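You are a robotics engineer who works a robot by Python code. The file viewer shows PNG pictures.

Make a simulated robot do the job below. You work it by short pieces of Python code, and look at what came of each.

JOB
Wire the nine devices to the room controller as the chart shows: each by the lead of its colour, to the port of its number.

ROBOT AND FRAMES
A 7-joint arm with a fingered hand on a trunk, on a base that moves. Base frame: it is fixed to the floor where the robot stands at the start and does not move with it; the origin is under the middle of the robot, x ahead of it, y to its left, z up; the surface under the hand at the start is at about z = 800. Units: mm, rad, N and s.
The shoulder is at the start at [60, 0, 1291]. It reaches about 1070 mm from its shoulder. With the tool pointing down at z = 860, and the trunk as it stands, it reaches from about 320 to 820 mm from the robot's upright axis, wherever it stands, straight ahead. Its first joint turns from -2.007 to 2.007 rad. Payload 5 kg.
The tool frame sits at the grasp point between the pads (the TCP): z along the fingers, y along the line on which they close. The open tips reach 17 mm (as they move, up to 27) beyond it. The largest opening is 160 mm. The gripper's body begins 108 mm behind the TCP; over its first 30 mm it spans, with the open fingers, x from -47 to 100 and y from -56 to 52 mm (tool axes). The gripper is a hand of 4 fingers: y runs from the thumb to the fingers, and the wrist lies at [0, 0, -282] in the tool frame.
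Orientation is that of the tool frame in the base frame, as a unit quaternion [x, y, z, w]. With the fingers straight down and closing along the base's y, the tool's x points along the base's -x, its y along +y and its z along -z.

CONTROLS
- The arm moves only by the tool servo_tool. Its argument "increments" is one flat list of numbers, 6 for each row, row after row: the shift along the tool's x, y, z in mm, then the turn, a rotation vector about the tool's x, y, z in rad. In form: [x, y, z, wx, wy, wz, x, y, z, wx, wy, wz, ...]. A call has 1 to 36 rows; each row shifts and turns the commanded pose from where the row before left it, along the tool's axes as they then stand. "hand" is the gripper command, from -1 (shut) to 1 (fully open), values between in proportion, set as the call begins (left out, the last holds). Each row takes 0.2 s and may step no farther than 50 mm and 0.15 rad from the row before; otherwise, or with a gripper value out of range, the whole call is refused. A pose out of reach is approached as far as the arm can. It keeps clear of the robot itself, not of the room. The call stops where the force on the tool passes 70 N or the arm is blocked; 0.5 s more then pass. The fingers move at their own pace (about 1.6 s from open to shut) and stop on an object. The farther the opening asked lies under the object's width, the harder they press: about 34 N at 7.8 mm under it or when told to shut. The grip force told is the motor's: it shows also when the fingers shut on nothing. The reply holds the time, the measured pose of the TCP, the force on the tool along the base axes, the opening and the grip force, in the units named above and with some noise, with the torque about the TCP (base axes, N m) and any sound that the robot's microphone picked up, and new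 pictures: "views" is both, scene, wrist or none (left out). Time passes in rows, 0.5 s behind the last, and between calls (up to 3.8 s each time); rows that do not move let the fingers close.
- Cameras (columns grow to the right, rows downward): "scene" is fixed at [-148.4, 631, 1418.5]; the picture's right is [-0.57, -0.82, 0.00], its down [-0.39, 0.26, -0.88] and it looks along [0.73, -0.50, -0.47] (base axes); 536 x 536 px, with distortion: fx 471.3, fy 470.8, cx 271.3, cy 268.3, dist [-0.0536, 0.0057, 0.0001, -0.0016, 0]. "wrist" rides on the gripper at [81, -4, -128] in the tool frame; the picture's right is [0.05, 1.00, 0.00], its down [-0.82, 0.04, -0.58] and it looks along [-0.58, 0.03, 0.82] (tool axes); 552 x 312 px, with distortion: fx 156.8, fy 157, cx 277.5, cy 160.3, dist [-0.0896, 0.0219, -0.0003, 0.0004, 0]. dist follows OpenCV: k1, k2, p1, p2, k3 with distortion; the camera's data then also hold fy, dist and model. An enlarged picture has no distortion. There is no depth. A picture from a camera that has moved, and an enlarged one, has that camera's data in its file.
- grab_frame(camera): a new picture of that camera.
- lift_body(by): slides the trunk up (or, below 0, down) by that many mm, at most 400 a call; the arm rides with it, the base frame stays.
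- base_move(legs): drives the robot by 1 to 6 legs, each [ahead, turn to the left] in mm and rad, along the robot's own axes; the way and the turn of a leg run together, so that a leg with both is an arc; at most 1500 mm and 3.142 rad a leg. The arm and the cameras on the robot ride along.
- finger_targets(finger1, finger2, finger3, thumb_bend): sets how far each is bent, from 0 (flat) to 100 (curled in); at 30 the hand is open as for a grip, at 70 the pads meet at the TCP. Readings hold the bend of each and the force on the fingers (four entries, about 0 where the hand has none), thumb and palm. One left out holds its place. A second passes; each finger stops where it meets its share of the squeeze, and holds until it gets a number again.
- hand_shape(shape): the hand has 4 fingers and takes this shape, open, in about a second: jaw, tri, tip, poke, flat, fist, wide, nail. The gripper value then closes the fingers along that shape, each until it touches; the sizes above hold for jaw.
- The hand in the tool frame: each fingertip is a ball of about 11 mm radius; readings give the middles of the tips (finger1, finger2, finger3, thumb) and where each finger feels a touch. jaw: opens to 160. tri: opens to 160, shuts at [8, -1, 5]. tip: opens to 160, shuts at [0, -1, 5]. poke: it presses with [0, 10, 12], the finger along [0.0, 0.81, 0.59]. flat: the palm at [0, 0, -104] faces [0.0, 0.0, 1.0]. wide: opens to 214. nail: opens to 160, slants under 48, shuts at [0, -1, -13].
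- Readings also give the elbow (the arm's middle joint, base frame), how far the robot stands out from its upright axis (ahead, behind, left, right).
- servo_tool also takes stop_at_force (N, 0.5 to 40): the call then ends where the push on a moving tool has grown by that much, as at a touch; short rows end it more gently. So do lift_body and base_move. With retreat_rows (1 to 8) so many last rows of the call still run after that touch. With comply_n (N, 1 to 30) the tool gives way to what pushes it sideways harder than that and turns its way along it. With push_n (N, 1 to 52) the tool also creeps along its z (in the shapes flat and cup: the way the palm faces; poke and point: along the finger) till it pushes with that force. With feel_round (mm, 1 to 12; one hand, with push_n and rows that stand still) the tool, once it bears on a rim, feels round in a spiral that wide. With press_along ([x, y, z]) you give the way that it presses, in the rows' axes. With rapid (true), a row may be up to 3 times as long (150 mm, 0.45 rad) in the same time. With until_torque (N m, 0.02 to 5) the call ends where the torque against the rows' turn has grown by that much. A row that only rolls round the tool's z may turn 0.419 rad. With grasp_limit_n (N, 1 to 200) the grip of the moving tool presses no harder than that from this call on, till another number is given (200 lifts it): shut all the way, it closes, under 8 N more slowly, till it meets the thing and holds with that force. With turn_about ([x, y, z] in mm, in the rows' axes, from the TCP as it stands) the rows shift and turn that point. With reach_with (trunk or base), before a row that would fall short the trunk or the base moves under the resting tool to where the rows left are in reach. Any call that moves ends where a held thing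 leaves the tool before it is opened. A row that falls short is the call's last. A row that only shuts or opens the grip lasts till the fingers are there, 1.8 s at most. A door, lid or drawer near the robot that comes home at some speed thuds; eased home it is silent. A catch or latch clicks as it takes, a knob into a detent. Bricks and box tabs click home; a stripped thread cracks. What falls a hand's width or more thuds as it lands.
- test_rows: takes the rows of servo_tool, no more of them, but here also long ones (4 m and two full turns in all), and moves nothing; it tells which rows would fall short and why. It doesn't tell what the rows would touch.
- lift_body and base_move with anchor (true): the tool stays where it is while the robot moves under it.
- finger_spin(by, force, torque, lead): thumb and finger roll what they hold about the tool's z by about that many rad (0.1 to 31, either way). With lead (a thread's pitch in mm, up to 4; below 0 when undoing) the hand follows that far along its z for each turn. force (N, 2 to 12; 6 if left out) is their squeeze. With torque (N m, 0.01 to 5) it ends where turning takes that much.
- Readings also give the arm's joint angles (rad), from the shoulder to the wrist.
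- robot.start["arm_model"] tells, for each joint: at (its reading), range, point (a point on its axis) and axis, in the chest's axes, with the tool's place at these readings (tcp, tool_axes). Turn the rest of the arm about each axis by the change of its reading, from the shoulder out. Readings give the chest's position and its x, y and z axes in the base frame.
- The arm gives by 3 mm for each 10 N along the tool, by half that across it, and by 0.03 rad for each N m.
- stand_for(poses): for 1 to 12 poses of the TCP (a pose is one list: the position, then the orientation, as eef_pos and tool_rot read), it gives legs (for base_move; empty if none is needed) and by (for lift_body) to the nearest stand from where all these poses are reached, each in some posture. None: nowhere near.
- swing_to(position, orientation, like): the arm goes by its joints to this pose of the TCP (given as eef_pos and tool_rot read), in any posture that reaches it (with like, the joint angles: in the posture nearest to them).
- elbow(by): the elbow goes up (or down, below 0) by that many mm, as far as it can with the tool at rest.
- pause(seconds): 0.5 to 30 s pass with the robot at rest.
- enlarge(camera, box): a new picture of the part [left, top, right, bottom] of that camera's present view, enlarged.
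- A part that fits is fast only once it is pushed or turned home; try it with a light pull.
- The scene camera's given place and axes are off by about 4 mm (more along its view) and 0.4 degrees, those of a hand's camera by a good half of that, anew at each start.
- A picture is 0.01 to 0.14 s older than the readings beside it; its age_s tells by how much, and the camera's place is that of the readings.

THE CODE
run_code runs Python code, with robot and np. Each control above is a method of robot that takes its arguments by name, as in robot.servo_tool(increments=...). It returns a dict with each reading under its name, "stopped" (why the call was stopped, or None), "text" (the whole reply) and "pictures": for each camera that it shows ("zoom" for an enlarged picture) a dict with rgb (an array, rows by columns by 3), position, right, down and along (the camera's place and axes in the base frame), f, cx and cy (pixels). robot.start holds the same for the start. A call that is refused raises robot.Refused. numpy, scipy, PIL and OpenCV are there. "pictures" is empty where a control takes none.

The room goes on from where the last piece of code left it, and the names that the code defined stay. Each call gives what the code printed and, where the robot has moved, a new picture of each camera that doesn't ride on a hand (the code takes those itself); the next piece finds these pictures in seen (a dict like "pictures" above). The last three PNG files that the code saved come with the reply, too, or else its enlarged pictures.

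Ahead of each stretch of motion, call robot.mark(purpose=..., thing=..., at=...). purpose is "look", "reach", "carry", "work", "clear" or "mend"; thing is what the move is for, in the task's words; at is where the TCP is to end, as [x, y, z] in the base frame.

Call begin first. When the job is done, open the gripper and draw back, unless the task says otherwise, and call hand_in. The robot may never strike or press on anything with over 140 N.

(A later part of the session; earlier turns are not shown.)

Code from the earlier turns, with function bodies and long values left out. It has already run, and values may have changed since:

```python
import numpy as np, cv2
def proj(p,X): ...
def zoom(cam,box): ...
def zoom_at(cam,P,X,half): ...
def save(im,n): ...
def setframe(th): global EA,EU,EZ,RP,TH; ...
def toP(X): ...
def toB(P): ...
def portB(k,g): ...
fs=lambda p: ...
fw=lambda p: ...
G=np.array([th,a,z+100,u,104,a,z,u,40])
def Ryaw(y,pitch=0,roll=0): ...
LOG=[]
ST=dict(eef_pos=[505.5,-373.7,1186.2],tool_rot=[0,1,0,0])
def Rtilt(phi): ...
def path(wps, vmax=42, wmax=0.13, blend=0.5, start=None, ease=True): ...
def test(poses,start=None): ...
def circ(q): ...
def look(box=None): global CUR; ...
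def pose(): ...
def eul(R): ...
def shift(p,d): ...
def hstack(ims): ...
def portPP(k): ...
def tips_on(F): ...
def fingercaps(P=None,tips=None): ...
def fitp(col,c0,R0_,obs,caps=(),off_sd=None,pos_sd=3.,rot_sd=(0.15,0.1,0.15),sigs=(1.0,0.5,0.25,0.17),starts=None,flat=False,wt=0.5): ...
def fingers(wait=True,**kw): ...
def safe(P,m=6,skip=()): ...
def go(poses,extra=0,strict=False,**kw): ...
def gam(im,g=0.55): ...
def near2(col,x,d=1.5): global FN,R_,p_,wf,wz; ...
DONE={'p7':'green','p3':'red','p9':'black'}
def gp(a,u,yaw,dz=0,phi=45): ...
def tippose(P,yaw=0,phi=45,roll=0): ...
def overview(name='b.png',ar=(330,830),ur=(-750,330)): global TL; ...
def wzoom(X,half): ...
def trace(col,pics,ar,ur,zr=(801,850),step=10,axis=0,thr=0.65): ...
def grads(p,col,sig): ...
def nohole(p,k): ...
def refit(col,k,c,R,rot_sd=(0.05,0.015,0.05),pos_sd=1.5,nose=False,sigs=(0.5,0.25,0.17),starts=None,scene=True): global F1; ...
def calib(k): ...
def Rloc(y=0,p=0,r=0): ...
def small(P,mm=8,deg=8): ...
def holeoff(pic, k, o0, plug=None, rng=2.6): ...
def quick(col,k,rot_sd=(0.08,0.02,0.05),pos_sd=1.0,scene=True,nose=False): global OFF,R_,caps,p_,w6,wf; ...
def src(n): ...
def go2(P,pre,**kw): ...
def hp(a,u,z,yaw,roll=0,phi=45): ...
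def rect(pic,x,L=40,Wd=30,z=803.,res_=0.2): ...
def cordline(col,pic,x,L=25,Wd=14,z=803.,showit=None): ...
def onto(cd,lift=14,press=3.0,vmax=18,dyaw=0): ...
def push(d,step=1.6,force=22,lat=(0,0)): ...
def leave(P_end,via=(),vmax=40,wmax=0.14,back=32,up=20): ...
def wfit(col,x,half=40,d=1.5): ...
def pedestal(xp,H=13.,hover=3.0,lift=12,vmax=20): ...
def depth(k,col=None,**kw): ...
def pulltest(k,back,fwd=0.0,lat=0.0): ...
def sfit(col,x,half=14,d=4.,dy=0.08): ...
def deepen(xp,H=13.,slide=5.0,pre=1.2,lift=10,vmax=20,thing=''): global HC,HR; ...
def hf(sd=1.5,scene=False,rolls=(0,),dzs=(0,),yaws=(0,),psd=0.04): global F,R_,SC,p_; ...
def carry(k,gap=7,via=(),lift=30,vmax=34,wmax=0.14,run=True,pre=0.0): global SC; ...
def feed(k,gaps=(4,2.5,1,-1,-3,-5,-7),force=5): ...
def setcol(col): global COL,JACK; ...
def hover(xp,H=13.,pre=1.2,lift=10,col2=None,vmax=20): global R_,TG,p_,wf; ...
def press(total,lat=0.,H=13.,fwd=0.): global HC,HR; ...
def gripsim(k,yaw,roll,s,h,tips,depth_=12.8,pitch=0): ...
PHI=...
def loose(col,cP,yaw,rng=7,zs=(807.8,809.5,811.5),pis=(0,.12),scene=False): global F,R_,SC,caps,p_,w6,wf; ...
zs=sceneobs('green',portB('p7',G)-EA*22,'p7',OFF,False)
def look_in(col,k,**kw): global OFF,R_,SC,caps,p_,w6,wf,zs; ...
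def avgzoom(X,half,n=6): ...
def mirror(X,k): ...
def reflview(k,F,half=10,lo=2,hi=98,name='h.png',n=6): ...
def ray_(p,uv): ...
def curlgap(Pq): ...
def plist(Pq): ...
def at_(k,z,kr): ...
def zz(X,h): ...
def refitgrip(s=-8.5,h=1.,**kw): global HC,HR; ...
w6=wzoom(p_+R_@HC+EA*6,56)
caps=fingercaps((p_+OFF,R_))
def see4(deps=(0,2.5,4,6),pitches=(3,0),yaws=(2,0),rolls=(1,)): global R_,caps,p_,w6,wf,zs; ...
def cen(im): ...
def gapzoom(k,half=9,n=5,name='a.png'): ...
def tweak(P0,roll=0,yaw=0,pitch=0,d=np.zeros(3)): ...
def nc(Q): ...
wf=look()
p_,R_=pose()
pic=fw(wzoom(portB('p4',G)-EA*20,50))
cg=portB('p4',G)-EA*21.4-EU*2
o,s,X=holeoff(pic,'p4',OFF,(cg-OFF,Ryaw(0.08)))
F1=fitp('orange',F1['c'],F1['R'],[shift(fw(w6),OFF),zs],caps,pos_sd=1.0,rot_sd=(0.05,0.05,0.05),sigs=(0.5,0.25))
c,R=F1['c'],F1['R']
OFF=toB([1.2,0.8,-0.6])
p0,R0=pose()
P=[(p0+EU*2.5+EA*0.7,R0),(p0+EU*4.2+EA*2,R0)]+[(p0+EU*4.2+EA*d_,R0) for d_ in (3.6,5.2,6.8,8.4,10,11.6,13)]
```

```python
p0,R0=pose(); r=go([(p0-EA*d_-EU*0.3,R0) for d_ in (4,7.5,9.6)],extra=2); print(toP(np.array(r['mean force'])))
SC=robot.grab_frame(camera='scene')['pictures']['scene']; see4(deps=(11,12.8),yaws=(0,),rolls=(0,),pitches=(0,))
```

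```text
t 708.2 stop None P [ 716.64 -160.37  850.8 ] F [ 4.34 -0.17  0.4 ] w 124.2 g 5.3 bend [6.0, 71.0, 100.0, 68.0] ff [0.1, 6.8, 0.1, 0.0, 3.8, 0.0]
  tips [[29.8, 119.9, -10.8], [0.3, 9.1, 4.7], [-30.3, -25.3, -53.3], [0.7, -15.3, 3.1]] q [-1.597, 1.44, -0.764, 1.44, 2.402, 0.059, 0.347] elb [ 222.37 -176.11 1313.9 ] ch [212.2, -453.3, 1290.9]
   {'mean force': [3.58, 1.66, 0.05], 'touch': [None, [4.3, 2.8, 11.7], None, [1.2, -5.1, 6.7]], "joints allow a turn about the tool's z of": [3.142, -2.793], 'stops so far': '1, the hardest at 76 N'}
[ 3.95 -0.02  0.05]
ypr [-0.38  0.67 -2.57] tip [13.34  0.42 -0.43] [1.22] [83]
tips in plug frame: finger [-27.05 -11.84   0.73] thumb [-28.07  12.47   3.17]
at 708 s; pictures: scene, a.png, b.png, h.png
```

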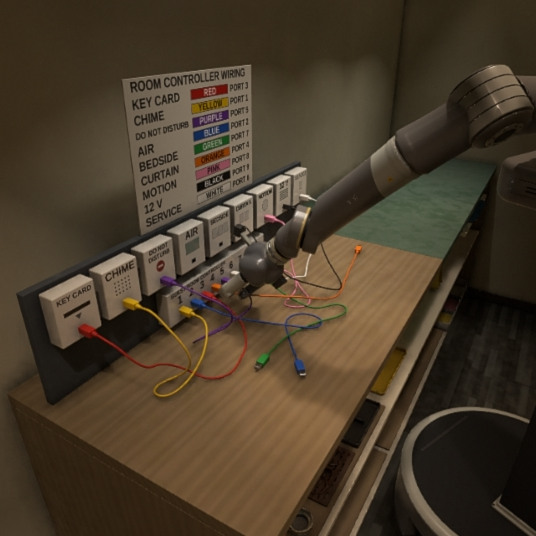

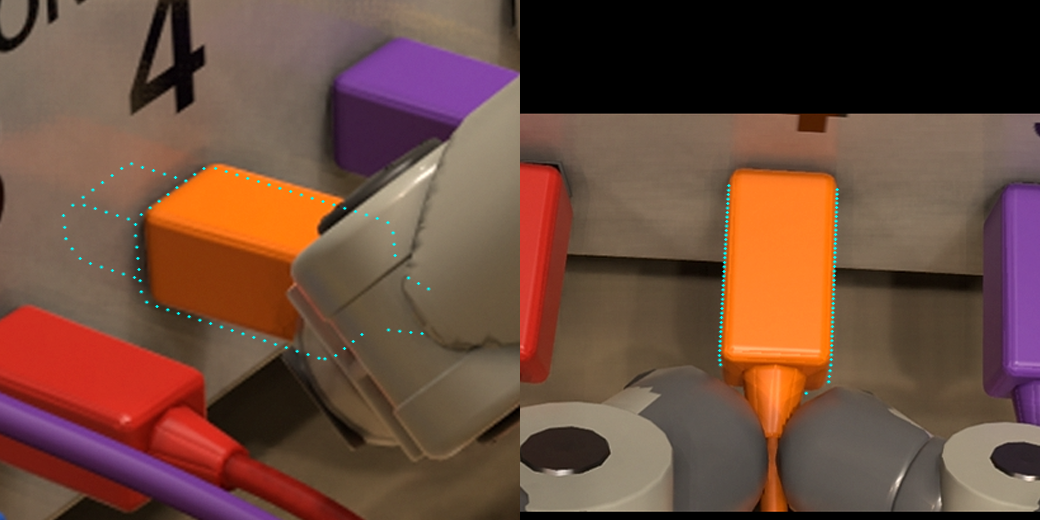

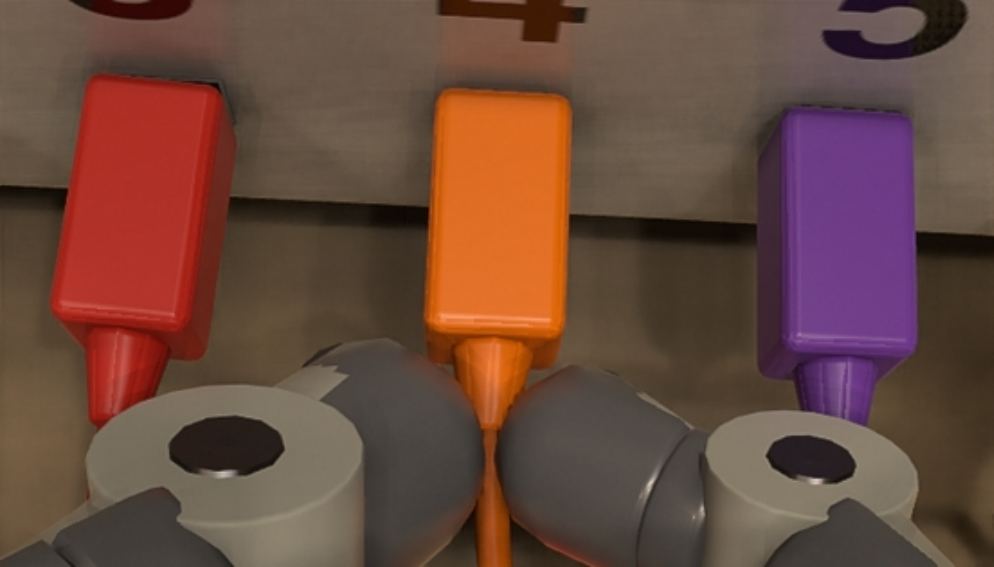

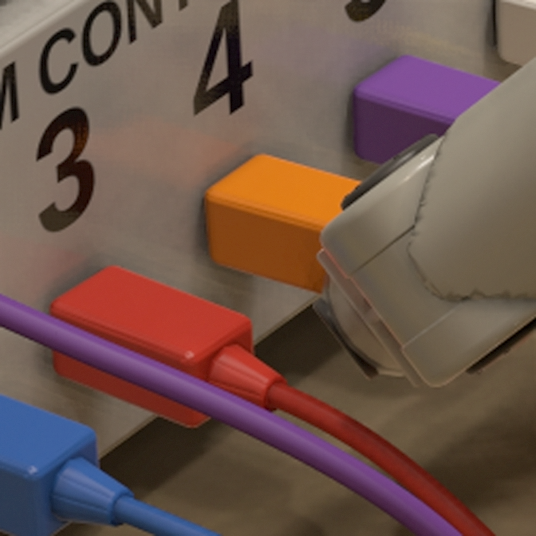

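```python
robot.mark(purpose='clear',thing='orange plug',at=[float(v) for v in pose()[0]+EZ*22-EA*8])
fingers(finger2=67,thumb_bend=67,wait=False); DONE['p4']='orange'
SC=robot.grab_frame(camera='scene')['pictures']['scene']
def plugfit(col,k,yaws=(0,),scene=True,off=None):
    # pose of a seated plug from the wrist (and scene) camera
    global wf,p_,R_,caps
    keep=COL; setcol(col); wf=look(); p_,R_=pose(); o=OFF if off is None else off; caps=fingercaps((p_+o,R_)); c=portB(k,G)-EA*15.5
    obs=[shift(fw(wzoom(c-o-EA*4,46)),o)]+([fs(zoom_at('scene',SC,c-EA*4,15))] if scene else []); best=None
    for y_ in yaws:
        Rg=Ryaw(np.radians(y_)); Fx=fitp(col,portB(k,G)+EA*5-Rg[:,0]*20.5,Rg,obs,caps,pos_sd=1.0,rot_sd=(0.04,0.03,0.06),sigs=(0.8,0.4,0.2))
        if best is None or Fx['cost']<best['cost']: best=Fx
    c,R=best['c'],best['R']; print(col,k,'ypr',eul(R),'front',toP(c+R[:,0]*15)-portPP(k),'boot',toP(c-R[:,0]*26)-portPP(k),best['q'],best['n']); setcol(keep); return best
Fo=plugfit('orange','p4',scene=False); Fp=plugfit('purple','p5',scene=False); Fr=plugfit('red','p3',yaws=(0,-3),scene=False); Fw=plugfit('white','p6',yaws=(0,3),scene=False)
save(np.vstack([hstack([Fr['ims'][0],Fo['ims'][0]]),hstack([Fp['ims'][0],Fw['ims'][0]])]),'a.png')
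print('pads',[toP(p_+OFF+R_@ST['fingertips'][i])-portPP('p4') for i in(1,3)])
```

```text
t 709.2 stop None P [ 713.38 -158.88  850.97] F [-0.81  0.16  0.1 ] w 128.2 g 0.0 bend [6.0, 67.0, 100.0, 67.0] ff [0.0, 0.1, 0.1, 0.0, 0.0, 0.1]
  tips [[29.8, 119.9, -10.8], [-0.4, 17.2, 7.2], [-30.3, -25.3, -53.3], [-0.1, -18.7, 4.1]] q [-1.6, 1.438, -0.764, 1.442, 2.402, 0.061, 0.347] elb [ 220.85 -174.62 1313.7 ] ch [211.7, -453.4, 1290.9]
   {'mean force': [1.14, 0.2, 0.08], 'stops so far': '1, the hardest at 76 N'}
orange p4 ypr [ 0.73  0.36 -0.3 ] front [-0.06 -0.3  -0.5 ] boot [-41.05  -0.83  -0.24] [1.15] [117]
purple p5 ypr [0.13 0.65 1.14] front [ 0.16 -0.07 -0.34] boot [-40.84  -0.16   0.13] [0.93] [95]
red p3 ypr [-3.3   1.04  0.93] front [-0.83 -0.09 -0.45] boot [-41.75   2.27   0.3 ] [1.0] [111]
white p6 ypr [1.96 1.77 2.03] front [-0.39 -0.41 -0.89] boot [-41.35  -1.81   0.38] [0.91] [143]
pads [array([-43.49, -17.61,  -0.62]), array([-45.59,  18.28,   1.74])]
at 709 s; pictures: scene, a.png
```

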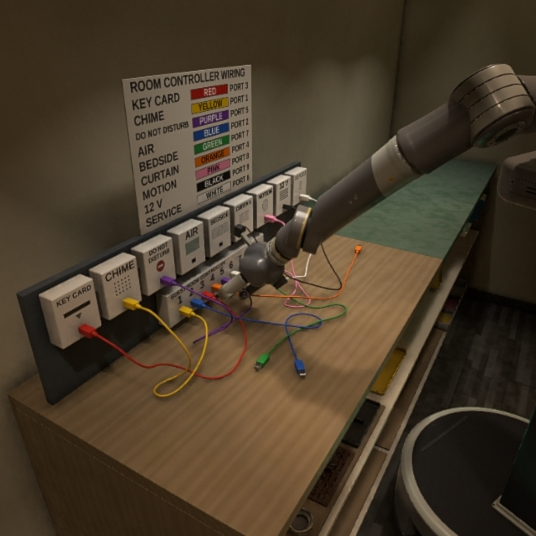

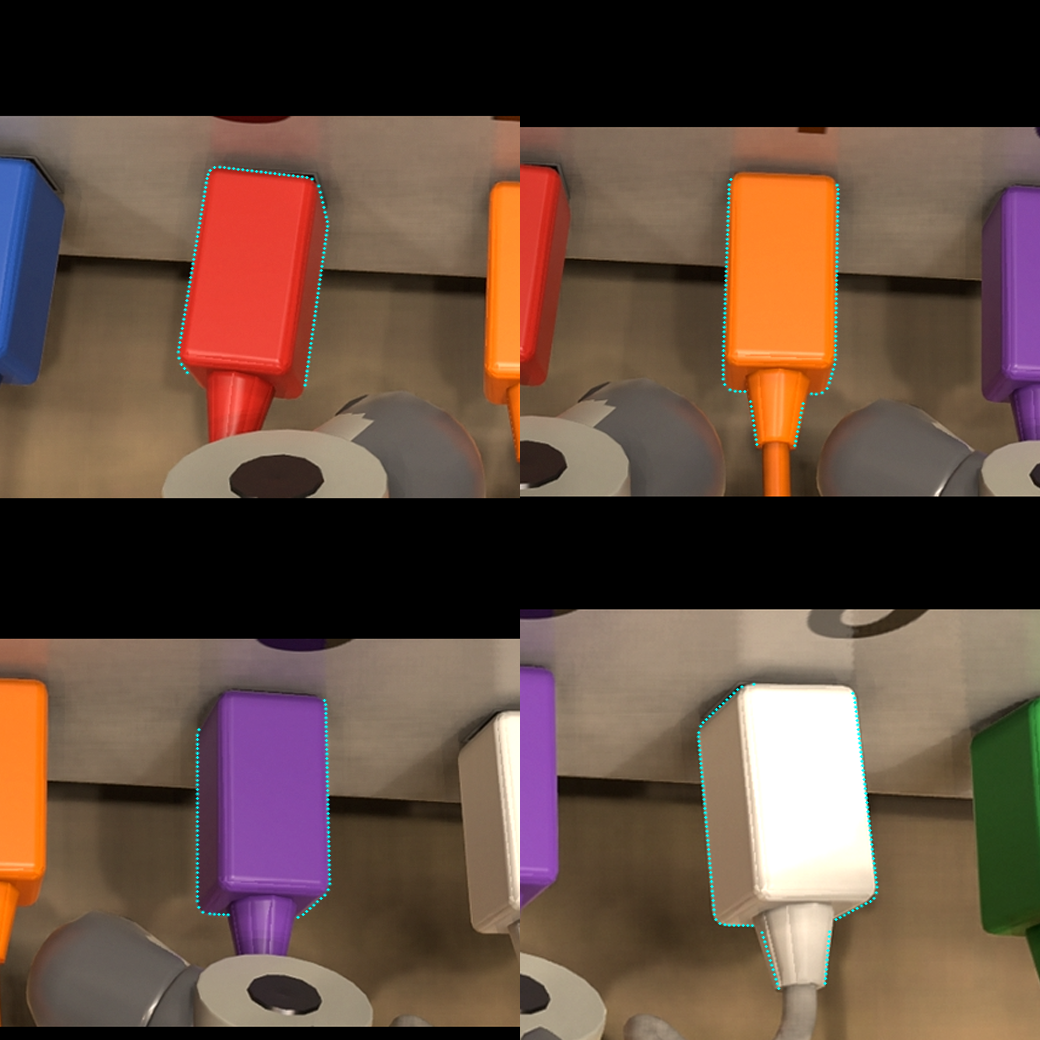

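```python
p0,R0=pose(); T=p0+toB([1.2,42,0.5])
robot.mark(purpose='mend',thing='red plug in port 3',at=[float(v) for v in T])
P=path([(p0+EZ*24-EA*3+EU*1,R0),(T+EZ*24-EA*3-EU*1,R0),(T,R0)],vmax=14,blend=0.3); safe(P,m=3)
for q in P: print(toP(q[0]),nc(q))
r=go(P,); SC=robot.grab_frame(camera='scene')['pictures']['scene']
Fo=plugfit('orange','p4',scene=False); Fr=plugfit('red','p3',yaws=(-3,),scene=False); Fb=plugfit('blue','p2',yaws=(0,-2),scene=False); Fy=plugfit('yellow','p1',yaws=(0,-2),scene=False)
print('pads',[toP(p_+OFF+R_@ST['fingertips'][i])-portPP('p3') for i in(1,3)])
u_,v_=proj(wf,portB('p3',G)-EA*25); z=zoom('wrist',[u_-90,v_-36,u_+60,v_+49]); save(cv2.resize(z['rgb'],None,fx=1.8,fy=1.8),'b.png')
```

```text
{'table': (33.1, 'f2tip', 7), 'ctrl': (21.6, 'f1tip', 7), 'dev': (27.3, 'f1tip', 4)}
[ 712.54 -158.6   857.72] {'p3': (7.7, 'ttipB'), 'p5': (8.5, 'flinkB'), 'p4': (4.6, 'ftipB')}
[ 710.92 -157.64  870.8 ] {'p3': (14.6, 'ttipB'), 'p4': (11.7, 'ftipB')}
[ 710.68 -148.08  875.1 ] {'p3': (13.1, 'ttipB'), 'p4': (11.0, 'ftipB')}
[ 711.09 -134.48  875.27] {'p3': (11.1, 'ttipB'), 'p4': (11.0, 'ftipB')}
[ 711.55 -121.48  874.81] {'p3': (14.6, 'ttipB')}
[ 712.9  -117.44  864.96] {'p3': (7.1, 'ftipB'), 'p2': (10.1, 'ttipB'), 'p4': (12.2, 'ftip')}
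[ 714.08 -117.05  855.52] {'p3': (2.2, 'ftipB'), 'p2': (4.9, 'tlinkB'), 'p4': (7.8, 'flinkB')}
[ 714.58 -116.88  851.47] {'p3': (1.5, 'ftipB'), 'p2': (2.7, 'tlinkB'), 'p4': (5.9, 'flinkB')}
t 711.2 stop None P [ 715.46 -115.71  851.69] F [-0.4   0.08  0.  ] w 127.3 g 0.1 bend [6.0, 67.0, 100.0, 67.0] ff [0.1, 0.0, 0.1, 0.0, 0.0, 0.0]
  tips [[29.8, 119.9, -10.8], [-0.4, 17.2, 7.2], [-30.3, -25.3, -53.3], [0.3, -17.7, 3.8]] q [-1.541, 1.408, -0.641, 1.319, 2.377, -0.108, 0.372] elb [ 236.32 -185.44 1321.6 ] ch [211.8, -453.3, 1290.9]
   {"joints allow a turn about the tool's z of": [2.967, -3.84], 'stops so far': '1, the hardest at 76 N'}
orange p4 ypr [ 1.15  0.77 -0.12] front [ 0.77  0.23 -0.14] boot [-40.22  -0.6    0.41] [1.04] [87]
red p3 ypr [-3.81 -0.   -0.34] front [ 0.08  0.51 -0.23] boot [-40.83   3.23  -0.23] [1.08] [117]
blue p2 ypr [-1.96  0.08  0.04] front [-0.22  0.29  0.21] boot [-41.2    1.69   0.27] [0.98] [89]
yellow p1 ypr [-1.4  -0.14 -3.28] front [-0.18 -0.34  0.75] boot [-41.16   0.66   0.64] [1.06] [132]
pads [array([-41.44, -14.45,   0.1 ]), array([-43.43,  20.45,   2.97])]
at 711 s; pictures: scene, b.png
```

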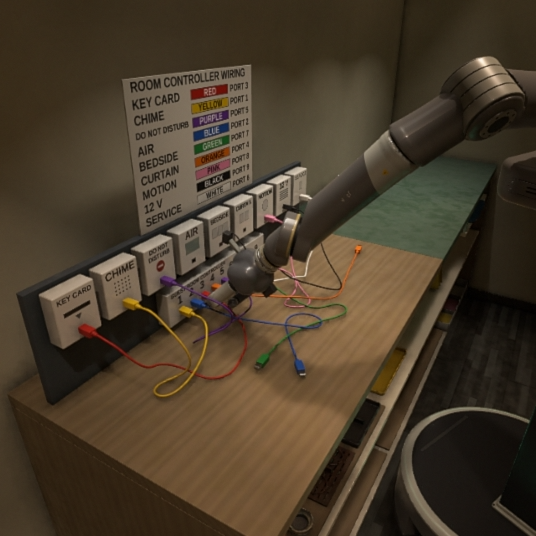

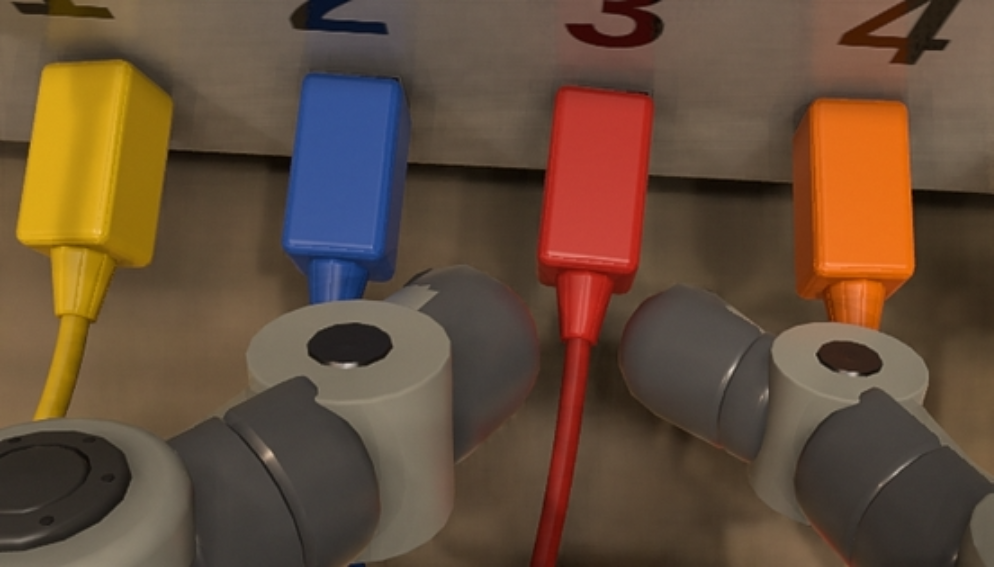

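```python
fingers(finger2=72,thumb_bend=71,wait=False)
p0,R0=pose(); P=[(p0-EU*1.8+EA*0.8,R0),(p0-EU*3.0+EA*2.2,R0)]+[(p0-EU*3.0+EA*d_,R0) for d_ in (3.8,5.4,7,8.2)]
r=go(P,stop_at_force=13)
SC=robot.grab_frame(camera='scene')['pictures']['scene']
Fo=plugfit('orange','p4',scene=False); Fr=plugfit('red','p3',yaws=(0,-2),scene=False); Fb=plugfit('blue','p2',yaws=(0,-2),scene=False)
u_,v_=proj(wf,portB('p3',G)-EA*25); z=zoom('wrist',[u_-60,v_-30,u_+50,v_+32]); save(cv2.resize(z['rgb'],None,fx=1.8,fy=1.8),'b.png')
```

```text
t 712.2 stop None P [ 714.93 -116.02  852.08] F [-0.7  -0.78 -0.2 ] w 121.2 g 8.1 bend [6.0, 70.0, 100.0, 70.0] ff [0.0, 9.7, 0.1, 0.0, 6.2, 0.0]
  tips [[29.8, 119.9, -10.8], [-0.3, 10.4, 5.8], [-30.3, -25.3, -53.3], [0.5, -10.9, 4.0]] q [-1.541, 1.407, -0.641, 1.323, 2.377, -0.108, 0.372] elb [ 236.25 -186.29 1325.6 ] ch [211.7, -453.6, 1290.9]
   {'mean force': [-0.17, -0.94, 0.37], 'touch': [None, [5.1, 7.0, 15.8], None, [-0.4, -2.9, 10.1]], 'stops so far': '1, the hardest at 76 N'}
t 713.9 stop None P [ 717.59 -118.83  851.34] F [-9.91 -0.86 -0.5 ] w 121.9 g 5.6 bend [6.0, 70.0, 100.0, 69.0] ff [0.0, 6.2, 0.1, 0.1, 5.1, 0.1]
  tips [[29.8, 119.9, -10.8], [0.1, 10.9, 5.0], [-30.3, -25.3, -53.3], [0.5, -12.7, 4.4]] q [-1.525, 1.403, -0.63, 1.318, 2.368, -0.106, 0.365] elb [ 243.66 -187.46 1321.1 ] ch [211.3, -455.8, 1291.4]
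   {'touch': [None, [1.7, 5.3, 12.6], None, [-0.5, -2.5, 7.9]], "joints allow a turn about the tool's z of": [2.967, -3.84], 'stops so far': '1, the hardest at 76 N'}
orange p4 ypr [ 1.44  0.73 -0.79] front [ 0.92  0.19 -0.22] boot [-40.06  -0.84   0.3 ] [1.03] [84]
red p3 ypr [-0.19  0.96  0.31] front [ 0.13 -0.05 -1.33] boot [-40.87   0.08  -0.64] [1.12] [77]
blue p2 ypr [-1.66  0.75  0.1 ] front [-0.36  0.02 -0.11] boot [-41.34   1.21   0.42] [1.01] [82]
at 714 s; pictures: scene, b.png
```

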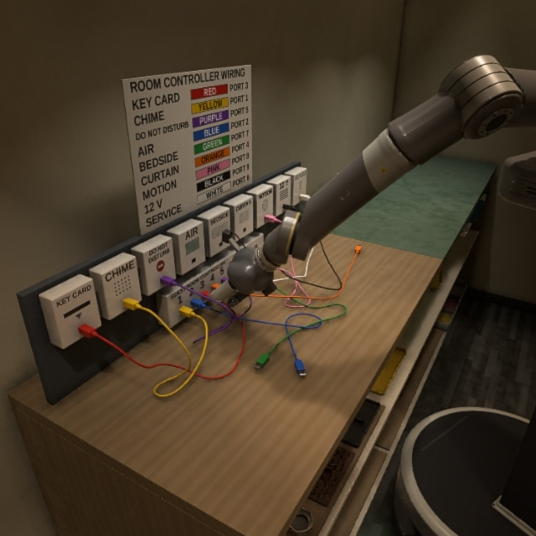

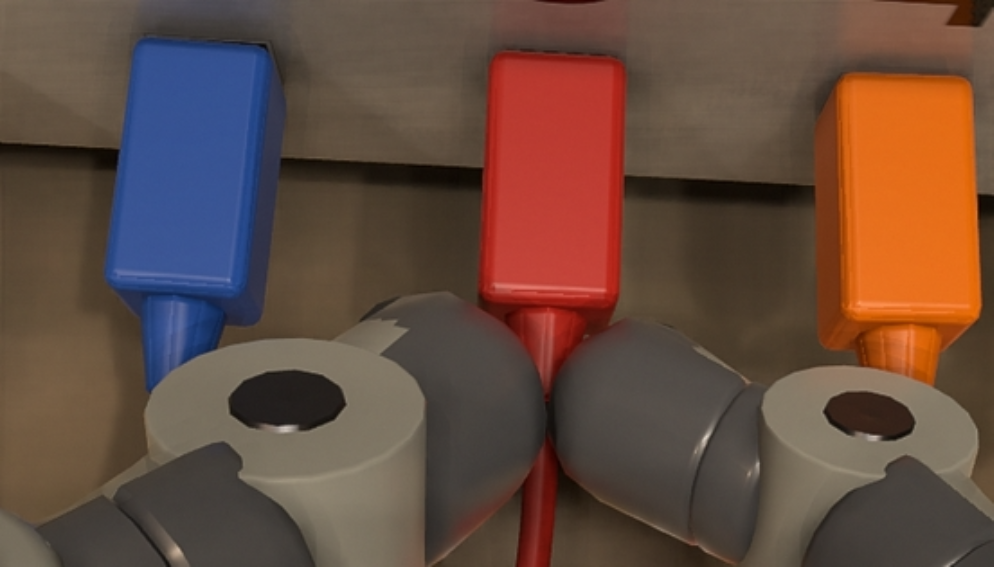

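```python
r=push(3.0,step=1.0,force=7,lat=(-0.2,0))
Fo=plugfit('orange','p4',scene=False); Fr=plugfit('red','p3',yaws=(0,-2),scene=False)
u_,v_=proj(wf,portB('p3',G)-EA*25); z=zoom('wrist',[u_-60,v_-30,u_+50,v_+32]); save(cv2.resize(z['rgb'],None,fx=1.8,fy=1.8),'b.png')
```

```text
t 715.0 stop None P [ 718.38 -118.74  852.3 ] F [-14.78  -1.33   2.5 ] w 120.3 g 12.8 bend [6.0, 70.0, 100.0, 70.0] ff [0.0, 14.5, 0.0, 0.0, 11.7, 0.1]
  tips [[29.8, 119.9, -10.8], [0.1, 11.2, 5.1], [-30.3, -25.3, -53.3], [0.0, -11.1, 4.7]] q [-1.515, 1.401, -0.621, 1.307, 2.365, -0.113, 0.361] elb [ 245.55 -190.01 1323.7 ] ch [210.9, -456.1, 1291.4]
   {'touch': [None, [2.6, 6.6, 13.7], None, [-1.0, -3.3, 9.3]], "joints allow a turn about the tool's z of": [2.967, -3.84], 'stops so far': '1, the hardest at 76 N'}
orange p4 ypr [ 0.9   1.32 -0.14] front [-0.36 -0.75 -1.06] boot [-41.34  -1.39  -0.12] [1.0] [91]
red p3 ypr [ 0.11  0.16 -0.13] front [-0.33 -0.62 -0.91] boot [-41.32  -0.7   -0.8 ] [1.12] [95]
at 715 s; pictures: scene, b.png
```

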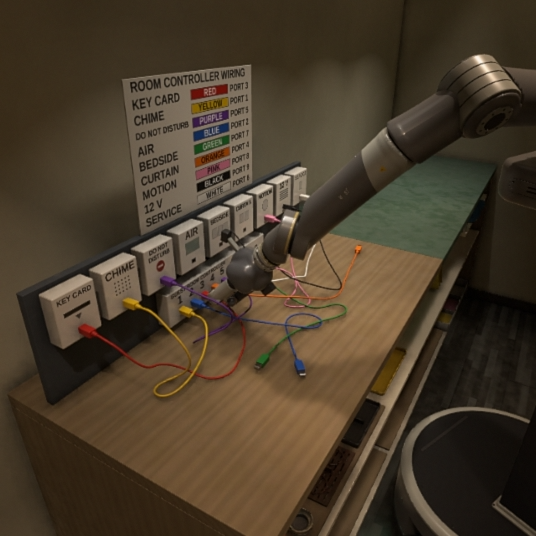

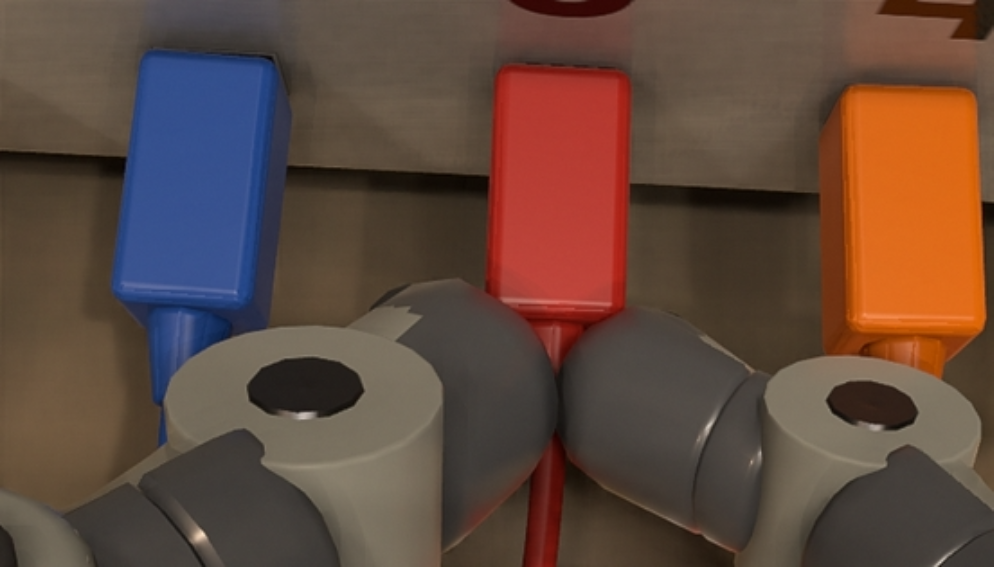

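```python
p0,R0=pose(); r=go([(p0-EA*d_,R0) for d_ in (4.5,8.5,11.2)],extra=2); print(toP(np.array(r['mean force'])))
Fo=plugfit('orange','p4',scene=False); Fr=plugfit('red','p3',yaws=(0,-2),scene=False); Fb=plugfit('blue','p2',yaws=(0,-2),scene=False)
u_,v_=proj(wf,portB('p3',G)-EA*25); z=zoom('wrist',[u_-60,v_-30,u_+50,v_+32]); save(cv2.resize(z['rgb'],None,fx=1.8,fy=1.8),'b.png')
```

```text
t 716.5 stop None P [ 717.9  -121.91  852.69] F [ 3.74 -0.99 -0.1 ] w 123.2 g 8.0 bend [6.0, 71.0, 100.0, 69.0] ff [0.0, 9.1, 0.0, 0.1, 6.4, 0.1]
  tips [[29.8, 119.9, -10.8], [-0.6, 8.1, 4.3], [-30.3, -25.3, -53.3], [0.6, -14.3, 3.8]] q [-1.543, 1.41, -0.653, 1.33, 2.367, -0.094, 0.382] elb [ 236.67 -185.16 1323.7 ] ch [212.2, -455.0, 1291.2]
   {'mean force': [3.48, 1.3, 0.41], 'touch': [None, [5.0, 4.5, 15.0], None, [-1.6, -5.0, 9.6]], "joints allow a turn about the tool's z of": [2.967, -3.84], 'stops so far': '1, the hardest at 76 N'}
[ 3.7  -0.31  0.41]
orange p4 ypr [ 1.64  0.77 -0.25] front [1.09 0.23 0.09] boot [-39.88  -0.95   0.65] [1.03] [86]
red p3 ypr [ 0.61  0.32 -0.5 ] front [-0.16  0.16 -0.53] boot [-41.15  -0.27  -0.3 ] [1.15] [77]
blue p2 ypr [-2.01  0.28  0.03] front [0.22 0.19 0.57] boot [-40.75   1.63   0.77] [1.03] [73]
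at 717 s; pictures: scene, b.png
```

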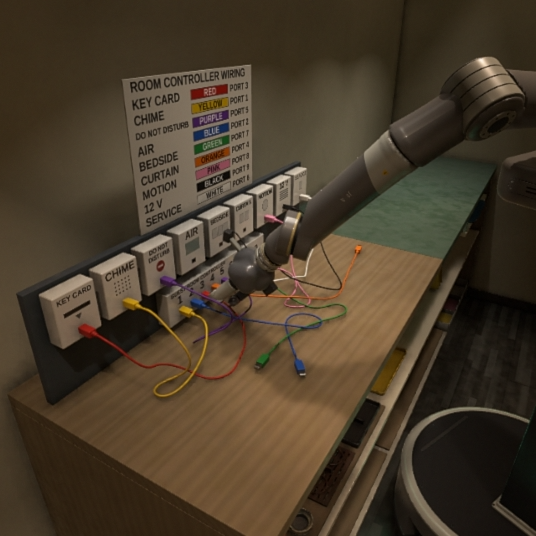

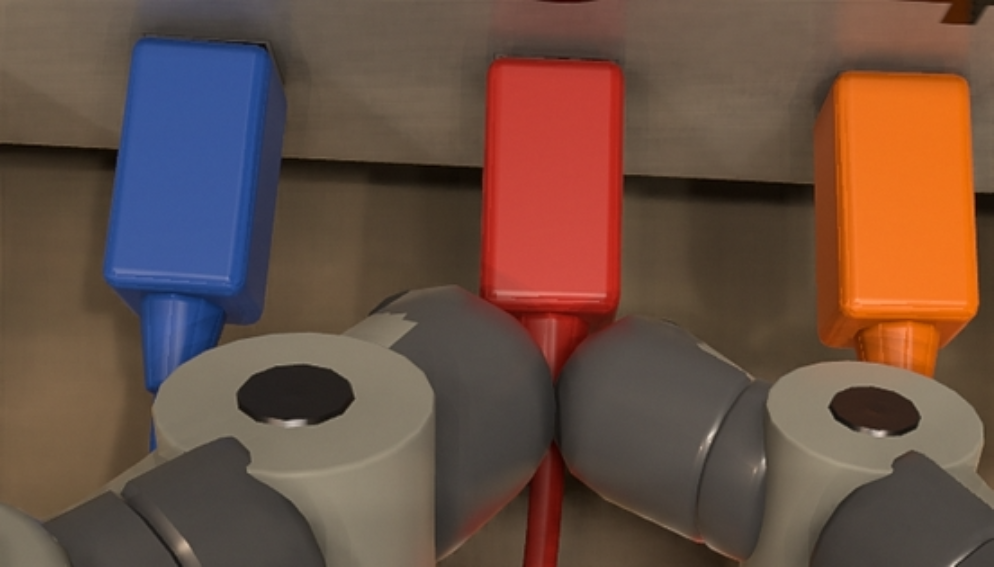

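```python
robot.mark(purpose='clear',thing='red plug',at=[float(v) for v in pose()[0]+EZ*40-EA*30])
fingers(finger1=0,finger2=67,thumb_bend=67,wait=False)
wf=look(); u_,v_=proj(wf,portB('p3',G)-EA*25); z=zoom('wrist',[u_-60,v_-30,u_+50,v_+32]); save(cv2.resize(z['rgb'],None,fx=1.8,fy=1.8),'h.png')
SC=robot.grab_frame(camera='scene')['pictures']['scene']; overview(ur=(-850,150),ar=(300,860))
save(gam(zoom('scene',[343,232,373,262])['rgb'],0.75),'a.png')
```

```text
t 717.6 stop None P [ 714.64 -119.93  851.61] F [-0.67 -0.02  0.5 ] w 134.4 g 0.1 bend [0.0, 67.0, 100.0, 66.0] ff [0.1, 0.1, 0.0, 0.1, 0.2, 0.0]
  tips [[30.3, 125.4, -15.7], [-0.2, 16.9, 6.4], [-30.3, -25.3, -53.3], [-0.4, -19.1, 4.2]] q [-1.545, 1.41, -0.653, 1.332, 2.365, -0.093, 0.38] elb [ 237.82 -186.48 1323.  ] ch [211.9, -455.0, 1291.2]
   {'mean force': [1.0, 0.26, 0.05], 'stops so far': '1, the hardest at 76 N'}
at 718 s; pictures: scene, h.png, b.png, a.png
```

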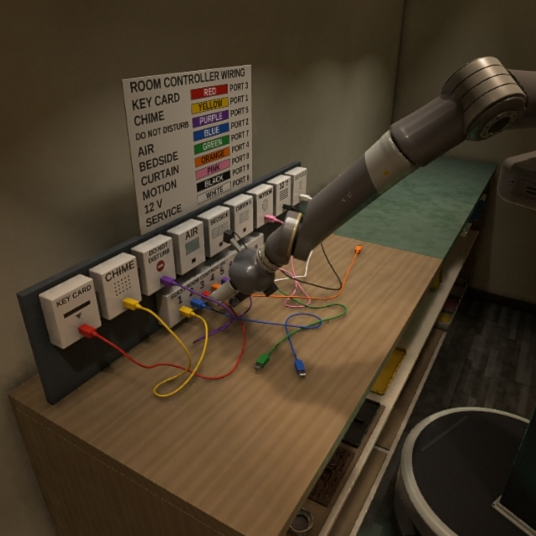

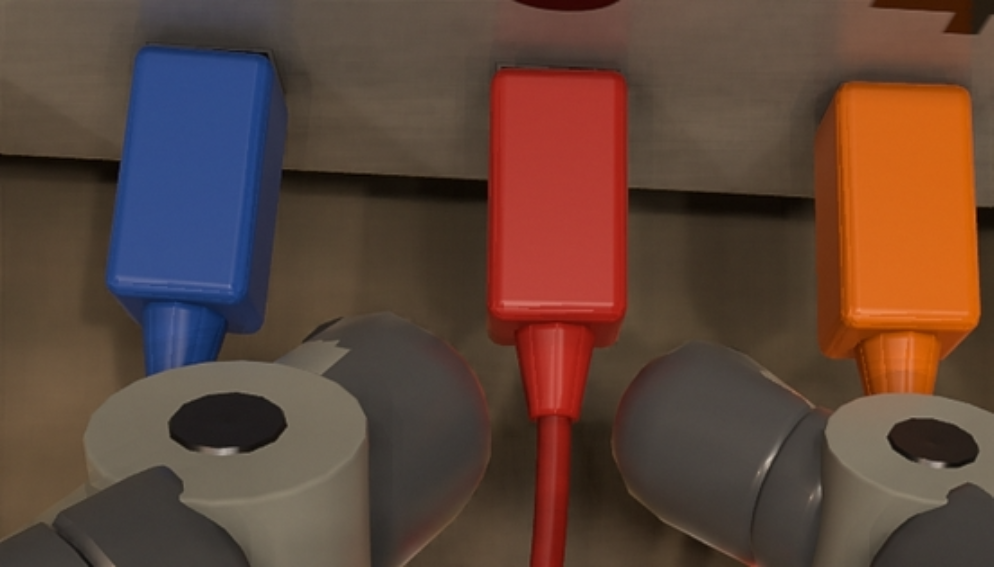

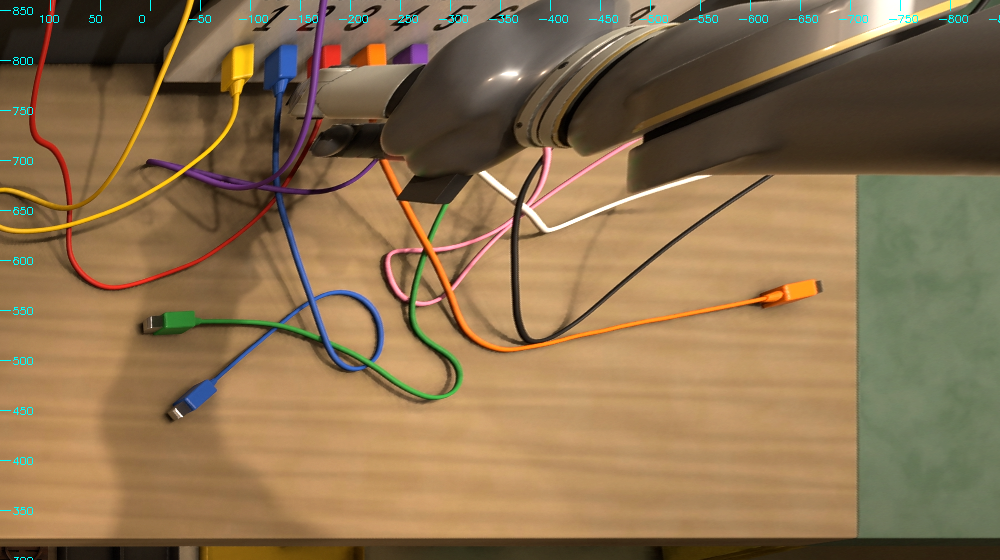

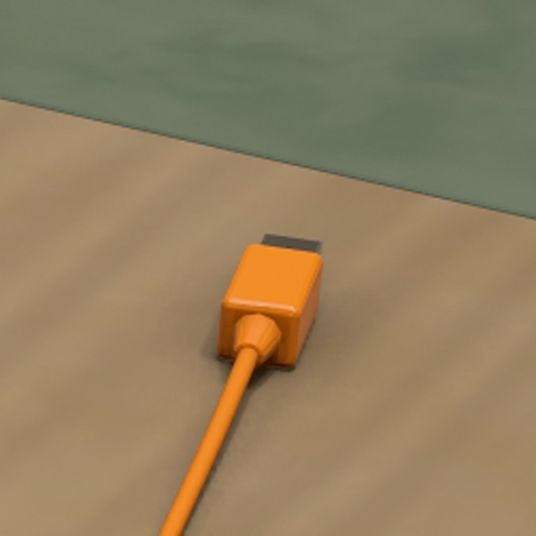

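```python
for i,l in enumerate(LOG):
    if l.get('heard'): print(i,l['time'],l['heard'],toP(l['eef_pos']).round(0),toP(np.array(l['contact_force'])).round(1),l['finger forces'])
g=robot.grab_frame(camera='wrist'); print(g['text'][:600])
def fronts(keys,n=4):
    # front gap of seated plugs from the picture alone: the plug's axis is held on the port's axis
    global wf,p_,R_
    wf=look(); p_,R_=pose(); caps=fingercaps((p_+OFF,R_)); keep=COL
    for k in keys:
        col=DONE[k]; setcol(col); c=portB(k,G)-EA*15; p=shift(fw(wzoom(c-OFF-EA*2,46)),OFF); jack=col in('yellow','black')
        Fx=fitp(col,c-EA*0.3,Ryaw(0),[p],caps,pos_sd=np.array([1.5,1.5,0.08]),rot_sd=(0.04 if not jack else 0.2,0.015,0.06),sigs=(0.8,0.4,0.2))
        print(k,col,'front',toP(Fx['c']+Fx['R'][:,0]*15)-portPP(k),eul(Fx['R']),Fx['q'],Fx['n'])
    setcol(keep)
fronts(['p1','p2','p3','p4','p5','p6'])
```

```text
16 29.7 snap [ 746. -269.  850.] [-14.    1.8  -0.7] [0.1, 17.1, 0.1, 0.2, 19.0, 0.0]
81 124.2 snap [ 737. -111.  853.] [-10.5  -0.3   1.2] [0.0, 13.8, 0.0, 0.0, 14.0, 0.1]
95 144.6 snap [ 736. -357.  857.] [-8.  -0.2  1.9] [0.0, 10.6, 0.0, 0.0, 9.6, 0.0]
111 170.9 snap [ 724. -309.  851.] [-13.8   5.    0.5] [0.0, 9.9, 0.0, 0.1, 11.9, 0.1]
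130 200.3 snap [ 743. -393.  949.] [-14.1   1.8  -1.4] [0.0, 13.6, 0.0, 0.0, 16.4, 0.0]
139 220.4 thud [ 716. -505.  954.] [ 0.2 -1.2  0.2] [0.1, 0.0, 0.0, 0.0, 0.0, 0.0]
158 247.6 snap [ 742. -508.  947.] [-9.4  1.8  0.4] [0.0, 17.4, 0.1, 0.0, 18.6, 0.0]
164 265.2 pop [643.  75. 834.] [-0.7 -0.9  0.1] [0.0, 0.0, 0.0, 0.0, 0.0, 0.0]
170 276.4 thud [673. 166. 937.] [-1.  -0.9  0.5] [0.0, 0.0, 0.0, 0.0, 0.1, 0.0]
177 289.4 thud [728. 218. 959.] [-0.3 -0.1 -0.2] [0.0, 0.1, 0.0, 0.0, 0.1, 0.0]
187 309.6 thud [526. 303. 990.] [-0.3  1.6  0.8] [0.0, 0.0, 0.0, 0.0, 0.0, 0.0]
206 346.2 snap [748. 231. 948.] [-15.6  -0.4  -1. ] [0.0, 18.3, 0.0, 0.1, 17.8, 0.0]
223 371.2 snap [ 742. -101.  845.] [-10.   -0.3  -1.2] [0.0, 14.2, 0.0, 0.1, 14.0, 0.0]
238 396.3 snap [ 735. -610.  949.] [-12.5   0.8   1.5] [0.0, 14.6, 0.1, 0.1, 15.0, 0.1]
255 439.3 snap [743. 130. 946.] [-9.6 -0.8 -1.5] [0.0, 15.0, 0.0, 0.0, 14.1, 0.0]
298 503.6 snap [ 748. -219.  845.] [-12.2   0.9  -0.4] [0.1, 18.2, 0.0, 0.0, 18.9, 0.0]
326 544.0 snap [742. -64. 846.] [-7.5  0.4 -0.3] [0.0, 11.6, 0.0, 0.0, 11.6, 0.0]
341 572.6 snap [741. -22. 846.] [-8.5  2.9  2.1] [0.0, 17.2, 0.0, 0.0, 20.1, 0.0]
365 608.5 snap [ 741. -185.  846.] [-14.6   1.8  -0.9] [0.1, 14.9, 0.1, 0.0, 16.1, 0.0]
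381 638.0 snap [735.   9. 950.] [-9.3 -0.4  0.1] [0.0, 12.6, 0.1, 0.0, 11.9, 0.0]
422 706.6 snap [ 718. -155.  852.] [-13.3  -1.3   0.2] [0.0, 11.5, 0.0, 0.0, 8.5, 0.0]
taken
p1 yellow front [-1.22 -0.1  -0.01] [ -1.04  -0.03 -14.94] [1.05] [165]
p2 blue front [-1.04  0.11 -0.05] [-1.85  0.14  0.06] [1.0] [107]
p3 red front [-0.9  -0.1  -0.05] [ 1.69  0.1  -0.13] [1.04] [138]
p4 orange front [-0.26  0.09 -0.09] [ 1.33  0.29 -0.7 ] [0.98] [103]
p5 purple front [-0.05  0.38 -0.03] [0.23 0.07 0.62] [0.88] [131]
p6 white front [-0.51  0.38 -0.02] [3.07 0.01 1.17] [0.63] [182]
at 718 s; pictures: 3255_zoom.png, 3256_zoom.png, 3257_zoom.png
```

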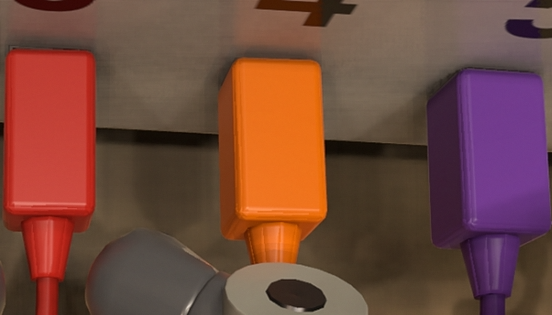

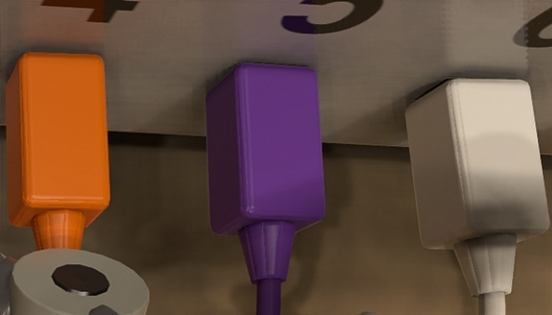

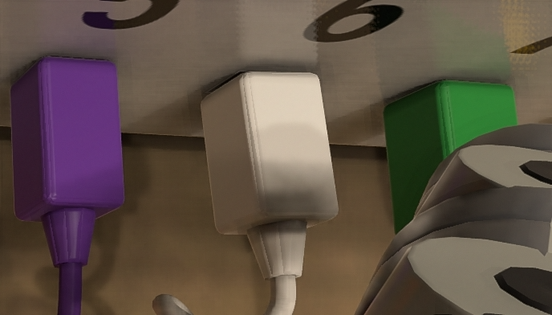

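```python
setcol('orange'); xo2,im1=sfit('orange',np.array([565,-640,np.radians(-77)]),half=12,d=5); save(im1,'a.png')
xc=cordline('green',fs(zoom_at('scene',SC,toB([478,-250,803]),22)),[478,-250,np.radians(58)],L=18,Wd=12,showit='b.png')
x=xo2; E=gp(*x,dz=16); p0,R0=pose()
W=[(p0+EZ*28-EA*8,R0),hp(640,-170,935,-8),hp(565,-420,985,-42),hp(560,-600,900,-72),E]
P=path(W,vmax=38,wmax=0.14); safe(P); test(P)
for q in P[:3]: print(toP(q[0]),nc(q))
test(P+[gp(*x,dz=0),gp(470,-540,-0.6,dz=5),gp(420,-380,0.5,dz=5),gp(*xc,dz=8),hp(560,-270,940,25),hp(735,-300,947,-10)])
```

```text
orange [ 562.91 -627.36   -1.36] -78.2 [116] [0.94]
cord green [ 476.5  -249.06    1.02] yaw 58.3 n 60 s -17.399999999999878 18.0 width 5.9
{'table': (15.6, 'thtip', 19), 'ctrl': (29.7, 'f1tip', 0), 'dev': (32.6, 'f1tip', 0)}
20 every row is in reach
fingertips at the last pose, as now bent (base frame): [[673.0, -400.0, 866.0], [756.0, -330.0, 829.0], [752.0, -255.0, 850.0], [784.0, -308.0, 830.0]]
[ 709.6  -120.03  868.88] {'p3': (11.6, 'ttipB'), 'p4': (14.8, 'ftipB')}
[ 689.8  -131.83  893.76] {}
[ 665.66 -149.18  914.02] {}
26 every row is in reach
fingertips at the last pose, as now bent (base frame): [[832.0, -77.0, 983.0], [798.0, 27.0, 946.0], [726.0, 51.0, 967.0], [787.0, 61.0, 948.0]]
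at 718 s; pictures: scene, a.png, b.png
```

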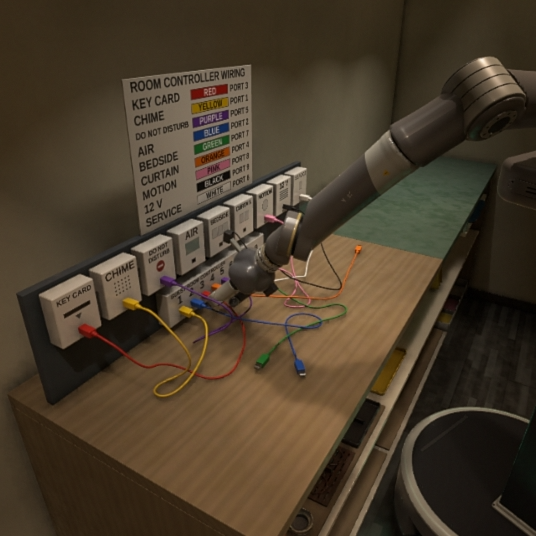

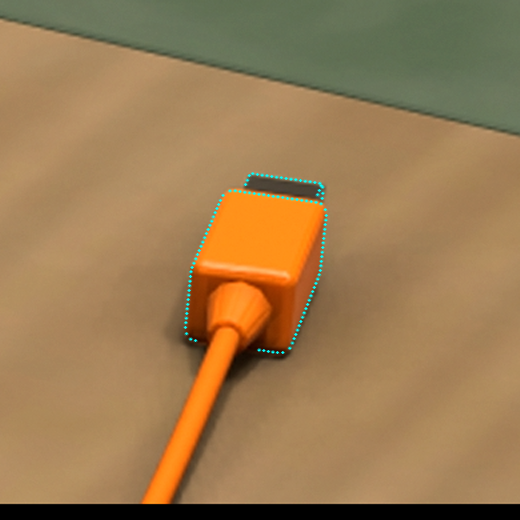

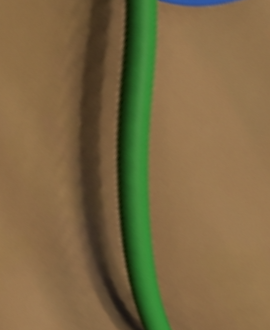

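```python
setcol('green'); xg2,im1=sfit('green',np.array([535,-20,np.radians(92)])); setcol('orange')
robot.mark(purpose='reach',thing='orange plug',at=[float(v) for v in E[0]])
go(P); fingers(finger2=64,thumb_bend=63.5,wait=False); x=near2('orange',x,d=3)
```

```text
green [534.12 -17.88   1.63] 93.2 [169] [0.88]
t 722.2 stop None P [ 557.12 -613.7   833.35] F [0.13 0.05 0.  ] w 134.4 g 0.0 bend [0.0, 67.0, 100.0, 67.0] ff [0.0, 0.1, 0.0, 0.1, 0.1, 0.0]
  tips [[30.3, 125.4, -15.7], [-0.2, 16.9, 6.4], [-30.3, -25.3, -53.3], [-0.4, -19.1, 4.2]] q [-1.044, 1.243, -0.459, 1.812, 2.463, -0.525, 1.157] elb [ 370.11 -317.74 1387.2 ] ch [211.8, -455.2, 1291.0]
   {"joints allow a turn about the tool's z of": [2.094, -4.712], 'stops so far': '1, the hardest at 76 N'}
t 723.1 stop None P [ 557.17 -613.67  833.85] F [ 0.34 -0.93 -0.2 ] w 141.8 g 0.1 bend [0.0, 64.0, 100.0, 63.0] ff [0.1, 0.1, 0.0, 0.0, 0.0, 0.1]
  tips [[30.3, 125.4, -15.7], [0.3, 23.6, 5.9], [-30.3, -25.3, -53.3], [-0.5, -26.3, 3.9]] q [-1.045, 1.241, -0.459, 1.813, 2.461, -0.524, 1.157] elb [ 368.41 -315.94 1383.1 ] ch [211.9, -455.2, 1291.0]
   {'mean force': [0.21, -0.13, -0.08], 'stops so far': '1, the hardest at 76 N'}
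orange [ 561.94 -627.64   -1.37] 807.6802309688234 [193] [0.98] tips in plug frame: finger [-10.06 -25.49  22.19] thumb [-12.45  24.39  23.07]
at 723 s; pictures: scene, a.png
```

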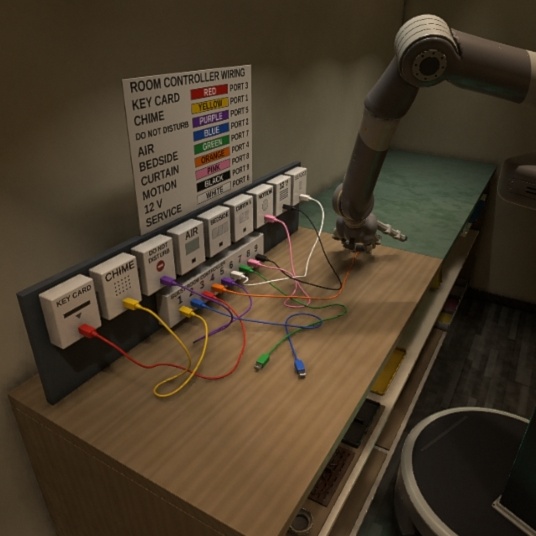

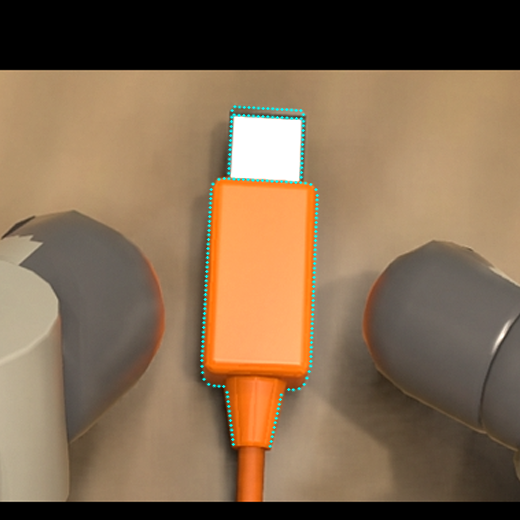

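```python
SC=robot.grab_frame(camera='scene')['pictures']['scene']
save(SC['rgb'],'s.png'); w=look(); save(w['rgb'],'w.png')
print(toP(pose()[0]),ST['bend'],ST['fingertips'])
```

```text
[ 557.17 -613.67  833.85] [0.0, 64.0, 100.0, 63.0] [[30.3, 125.4, -15.7], [0.3, 23.6, 5.9], [-30.3, -25.3, -53.3], [-0.5, -26.3, 3.9]]
at 723 s; pictures: s.png, w.png
```

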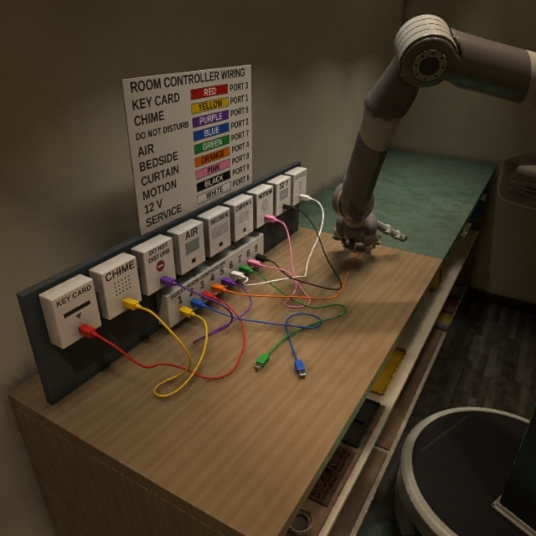

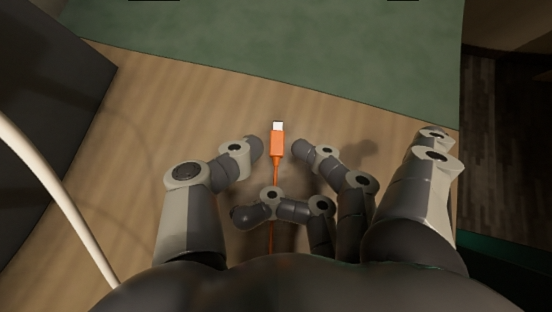

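```python
overview()
```

```text
at 723 s; pictures: b.png
```

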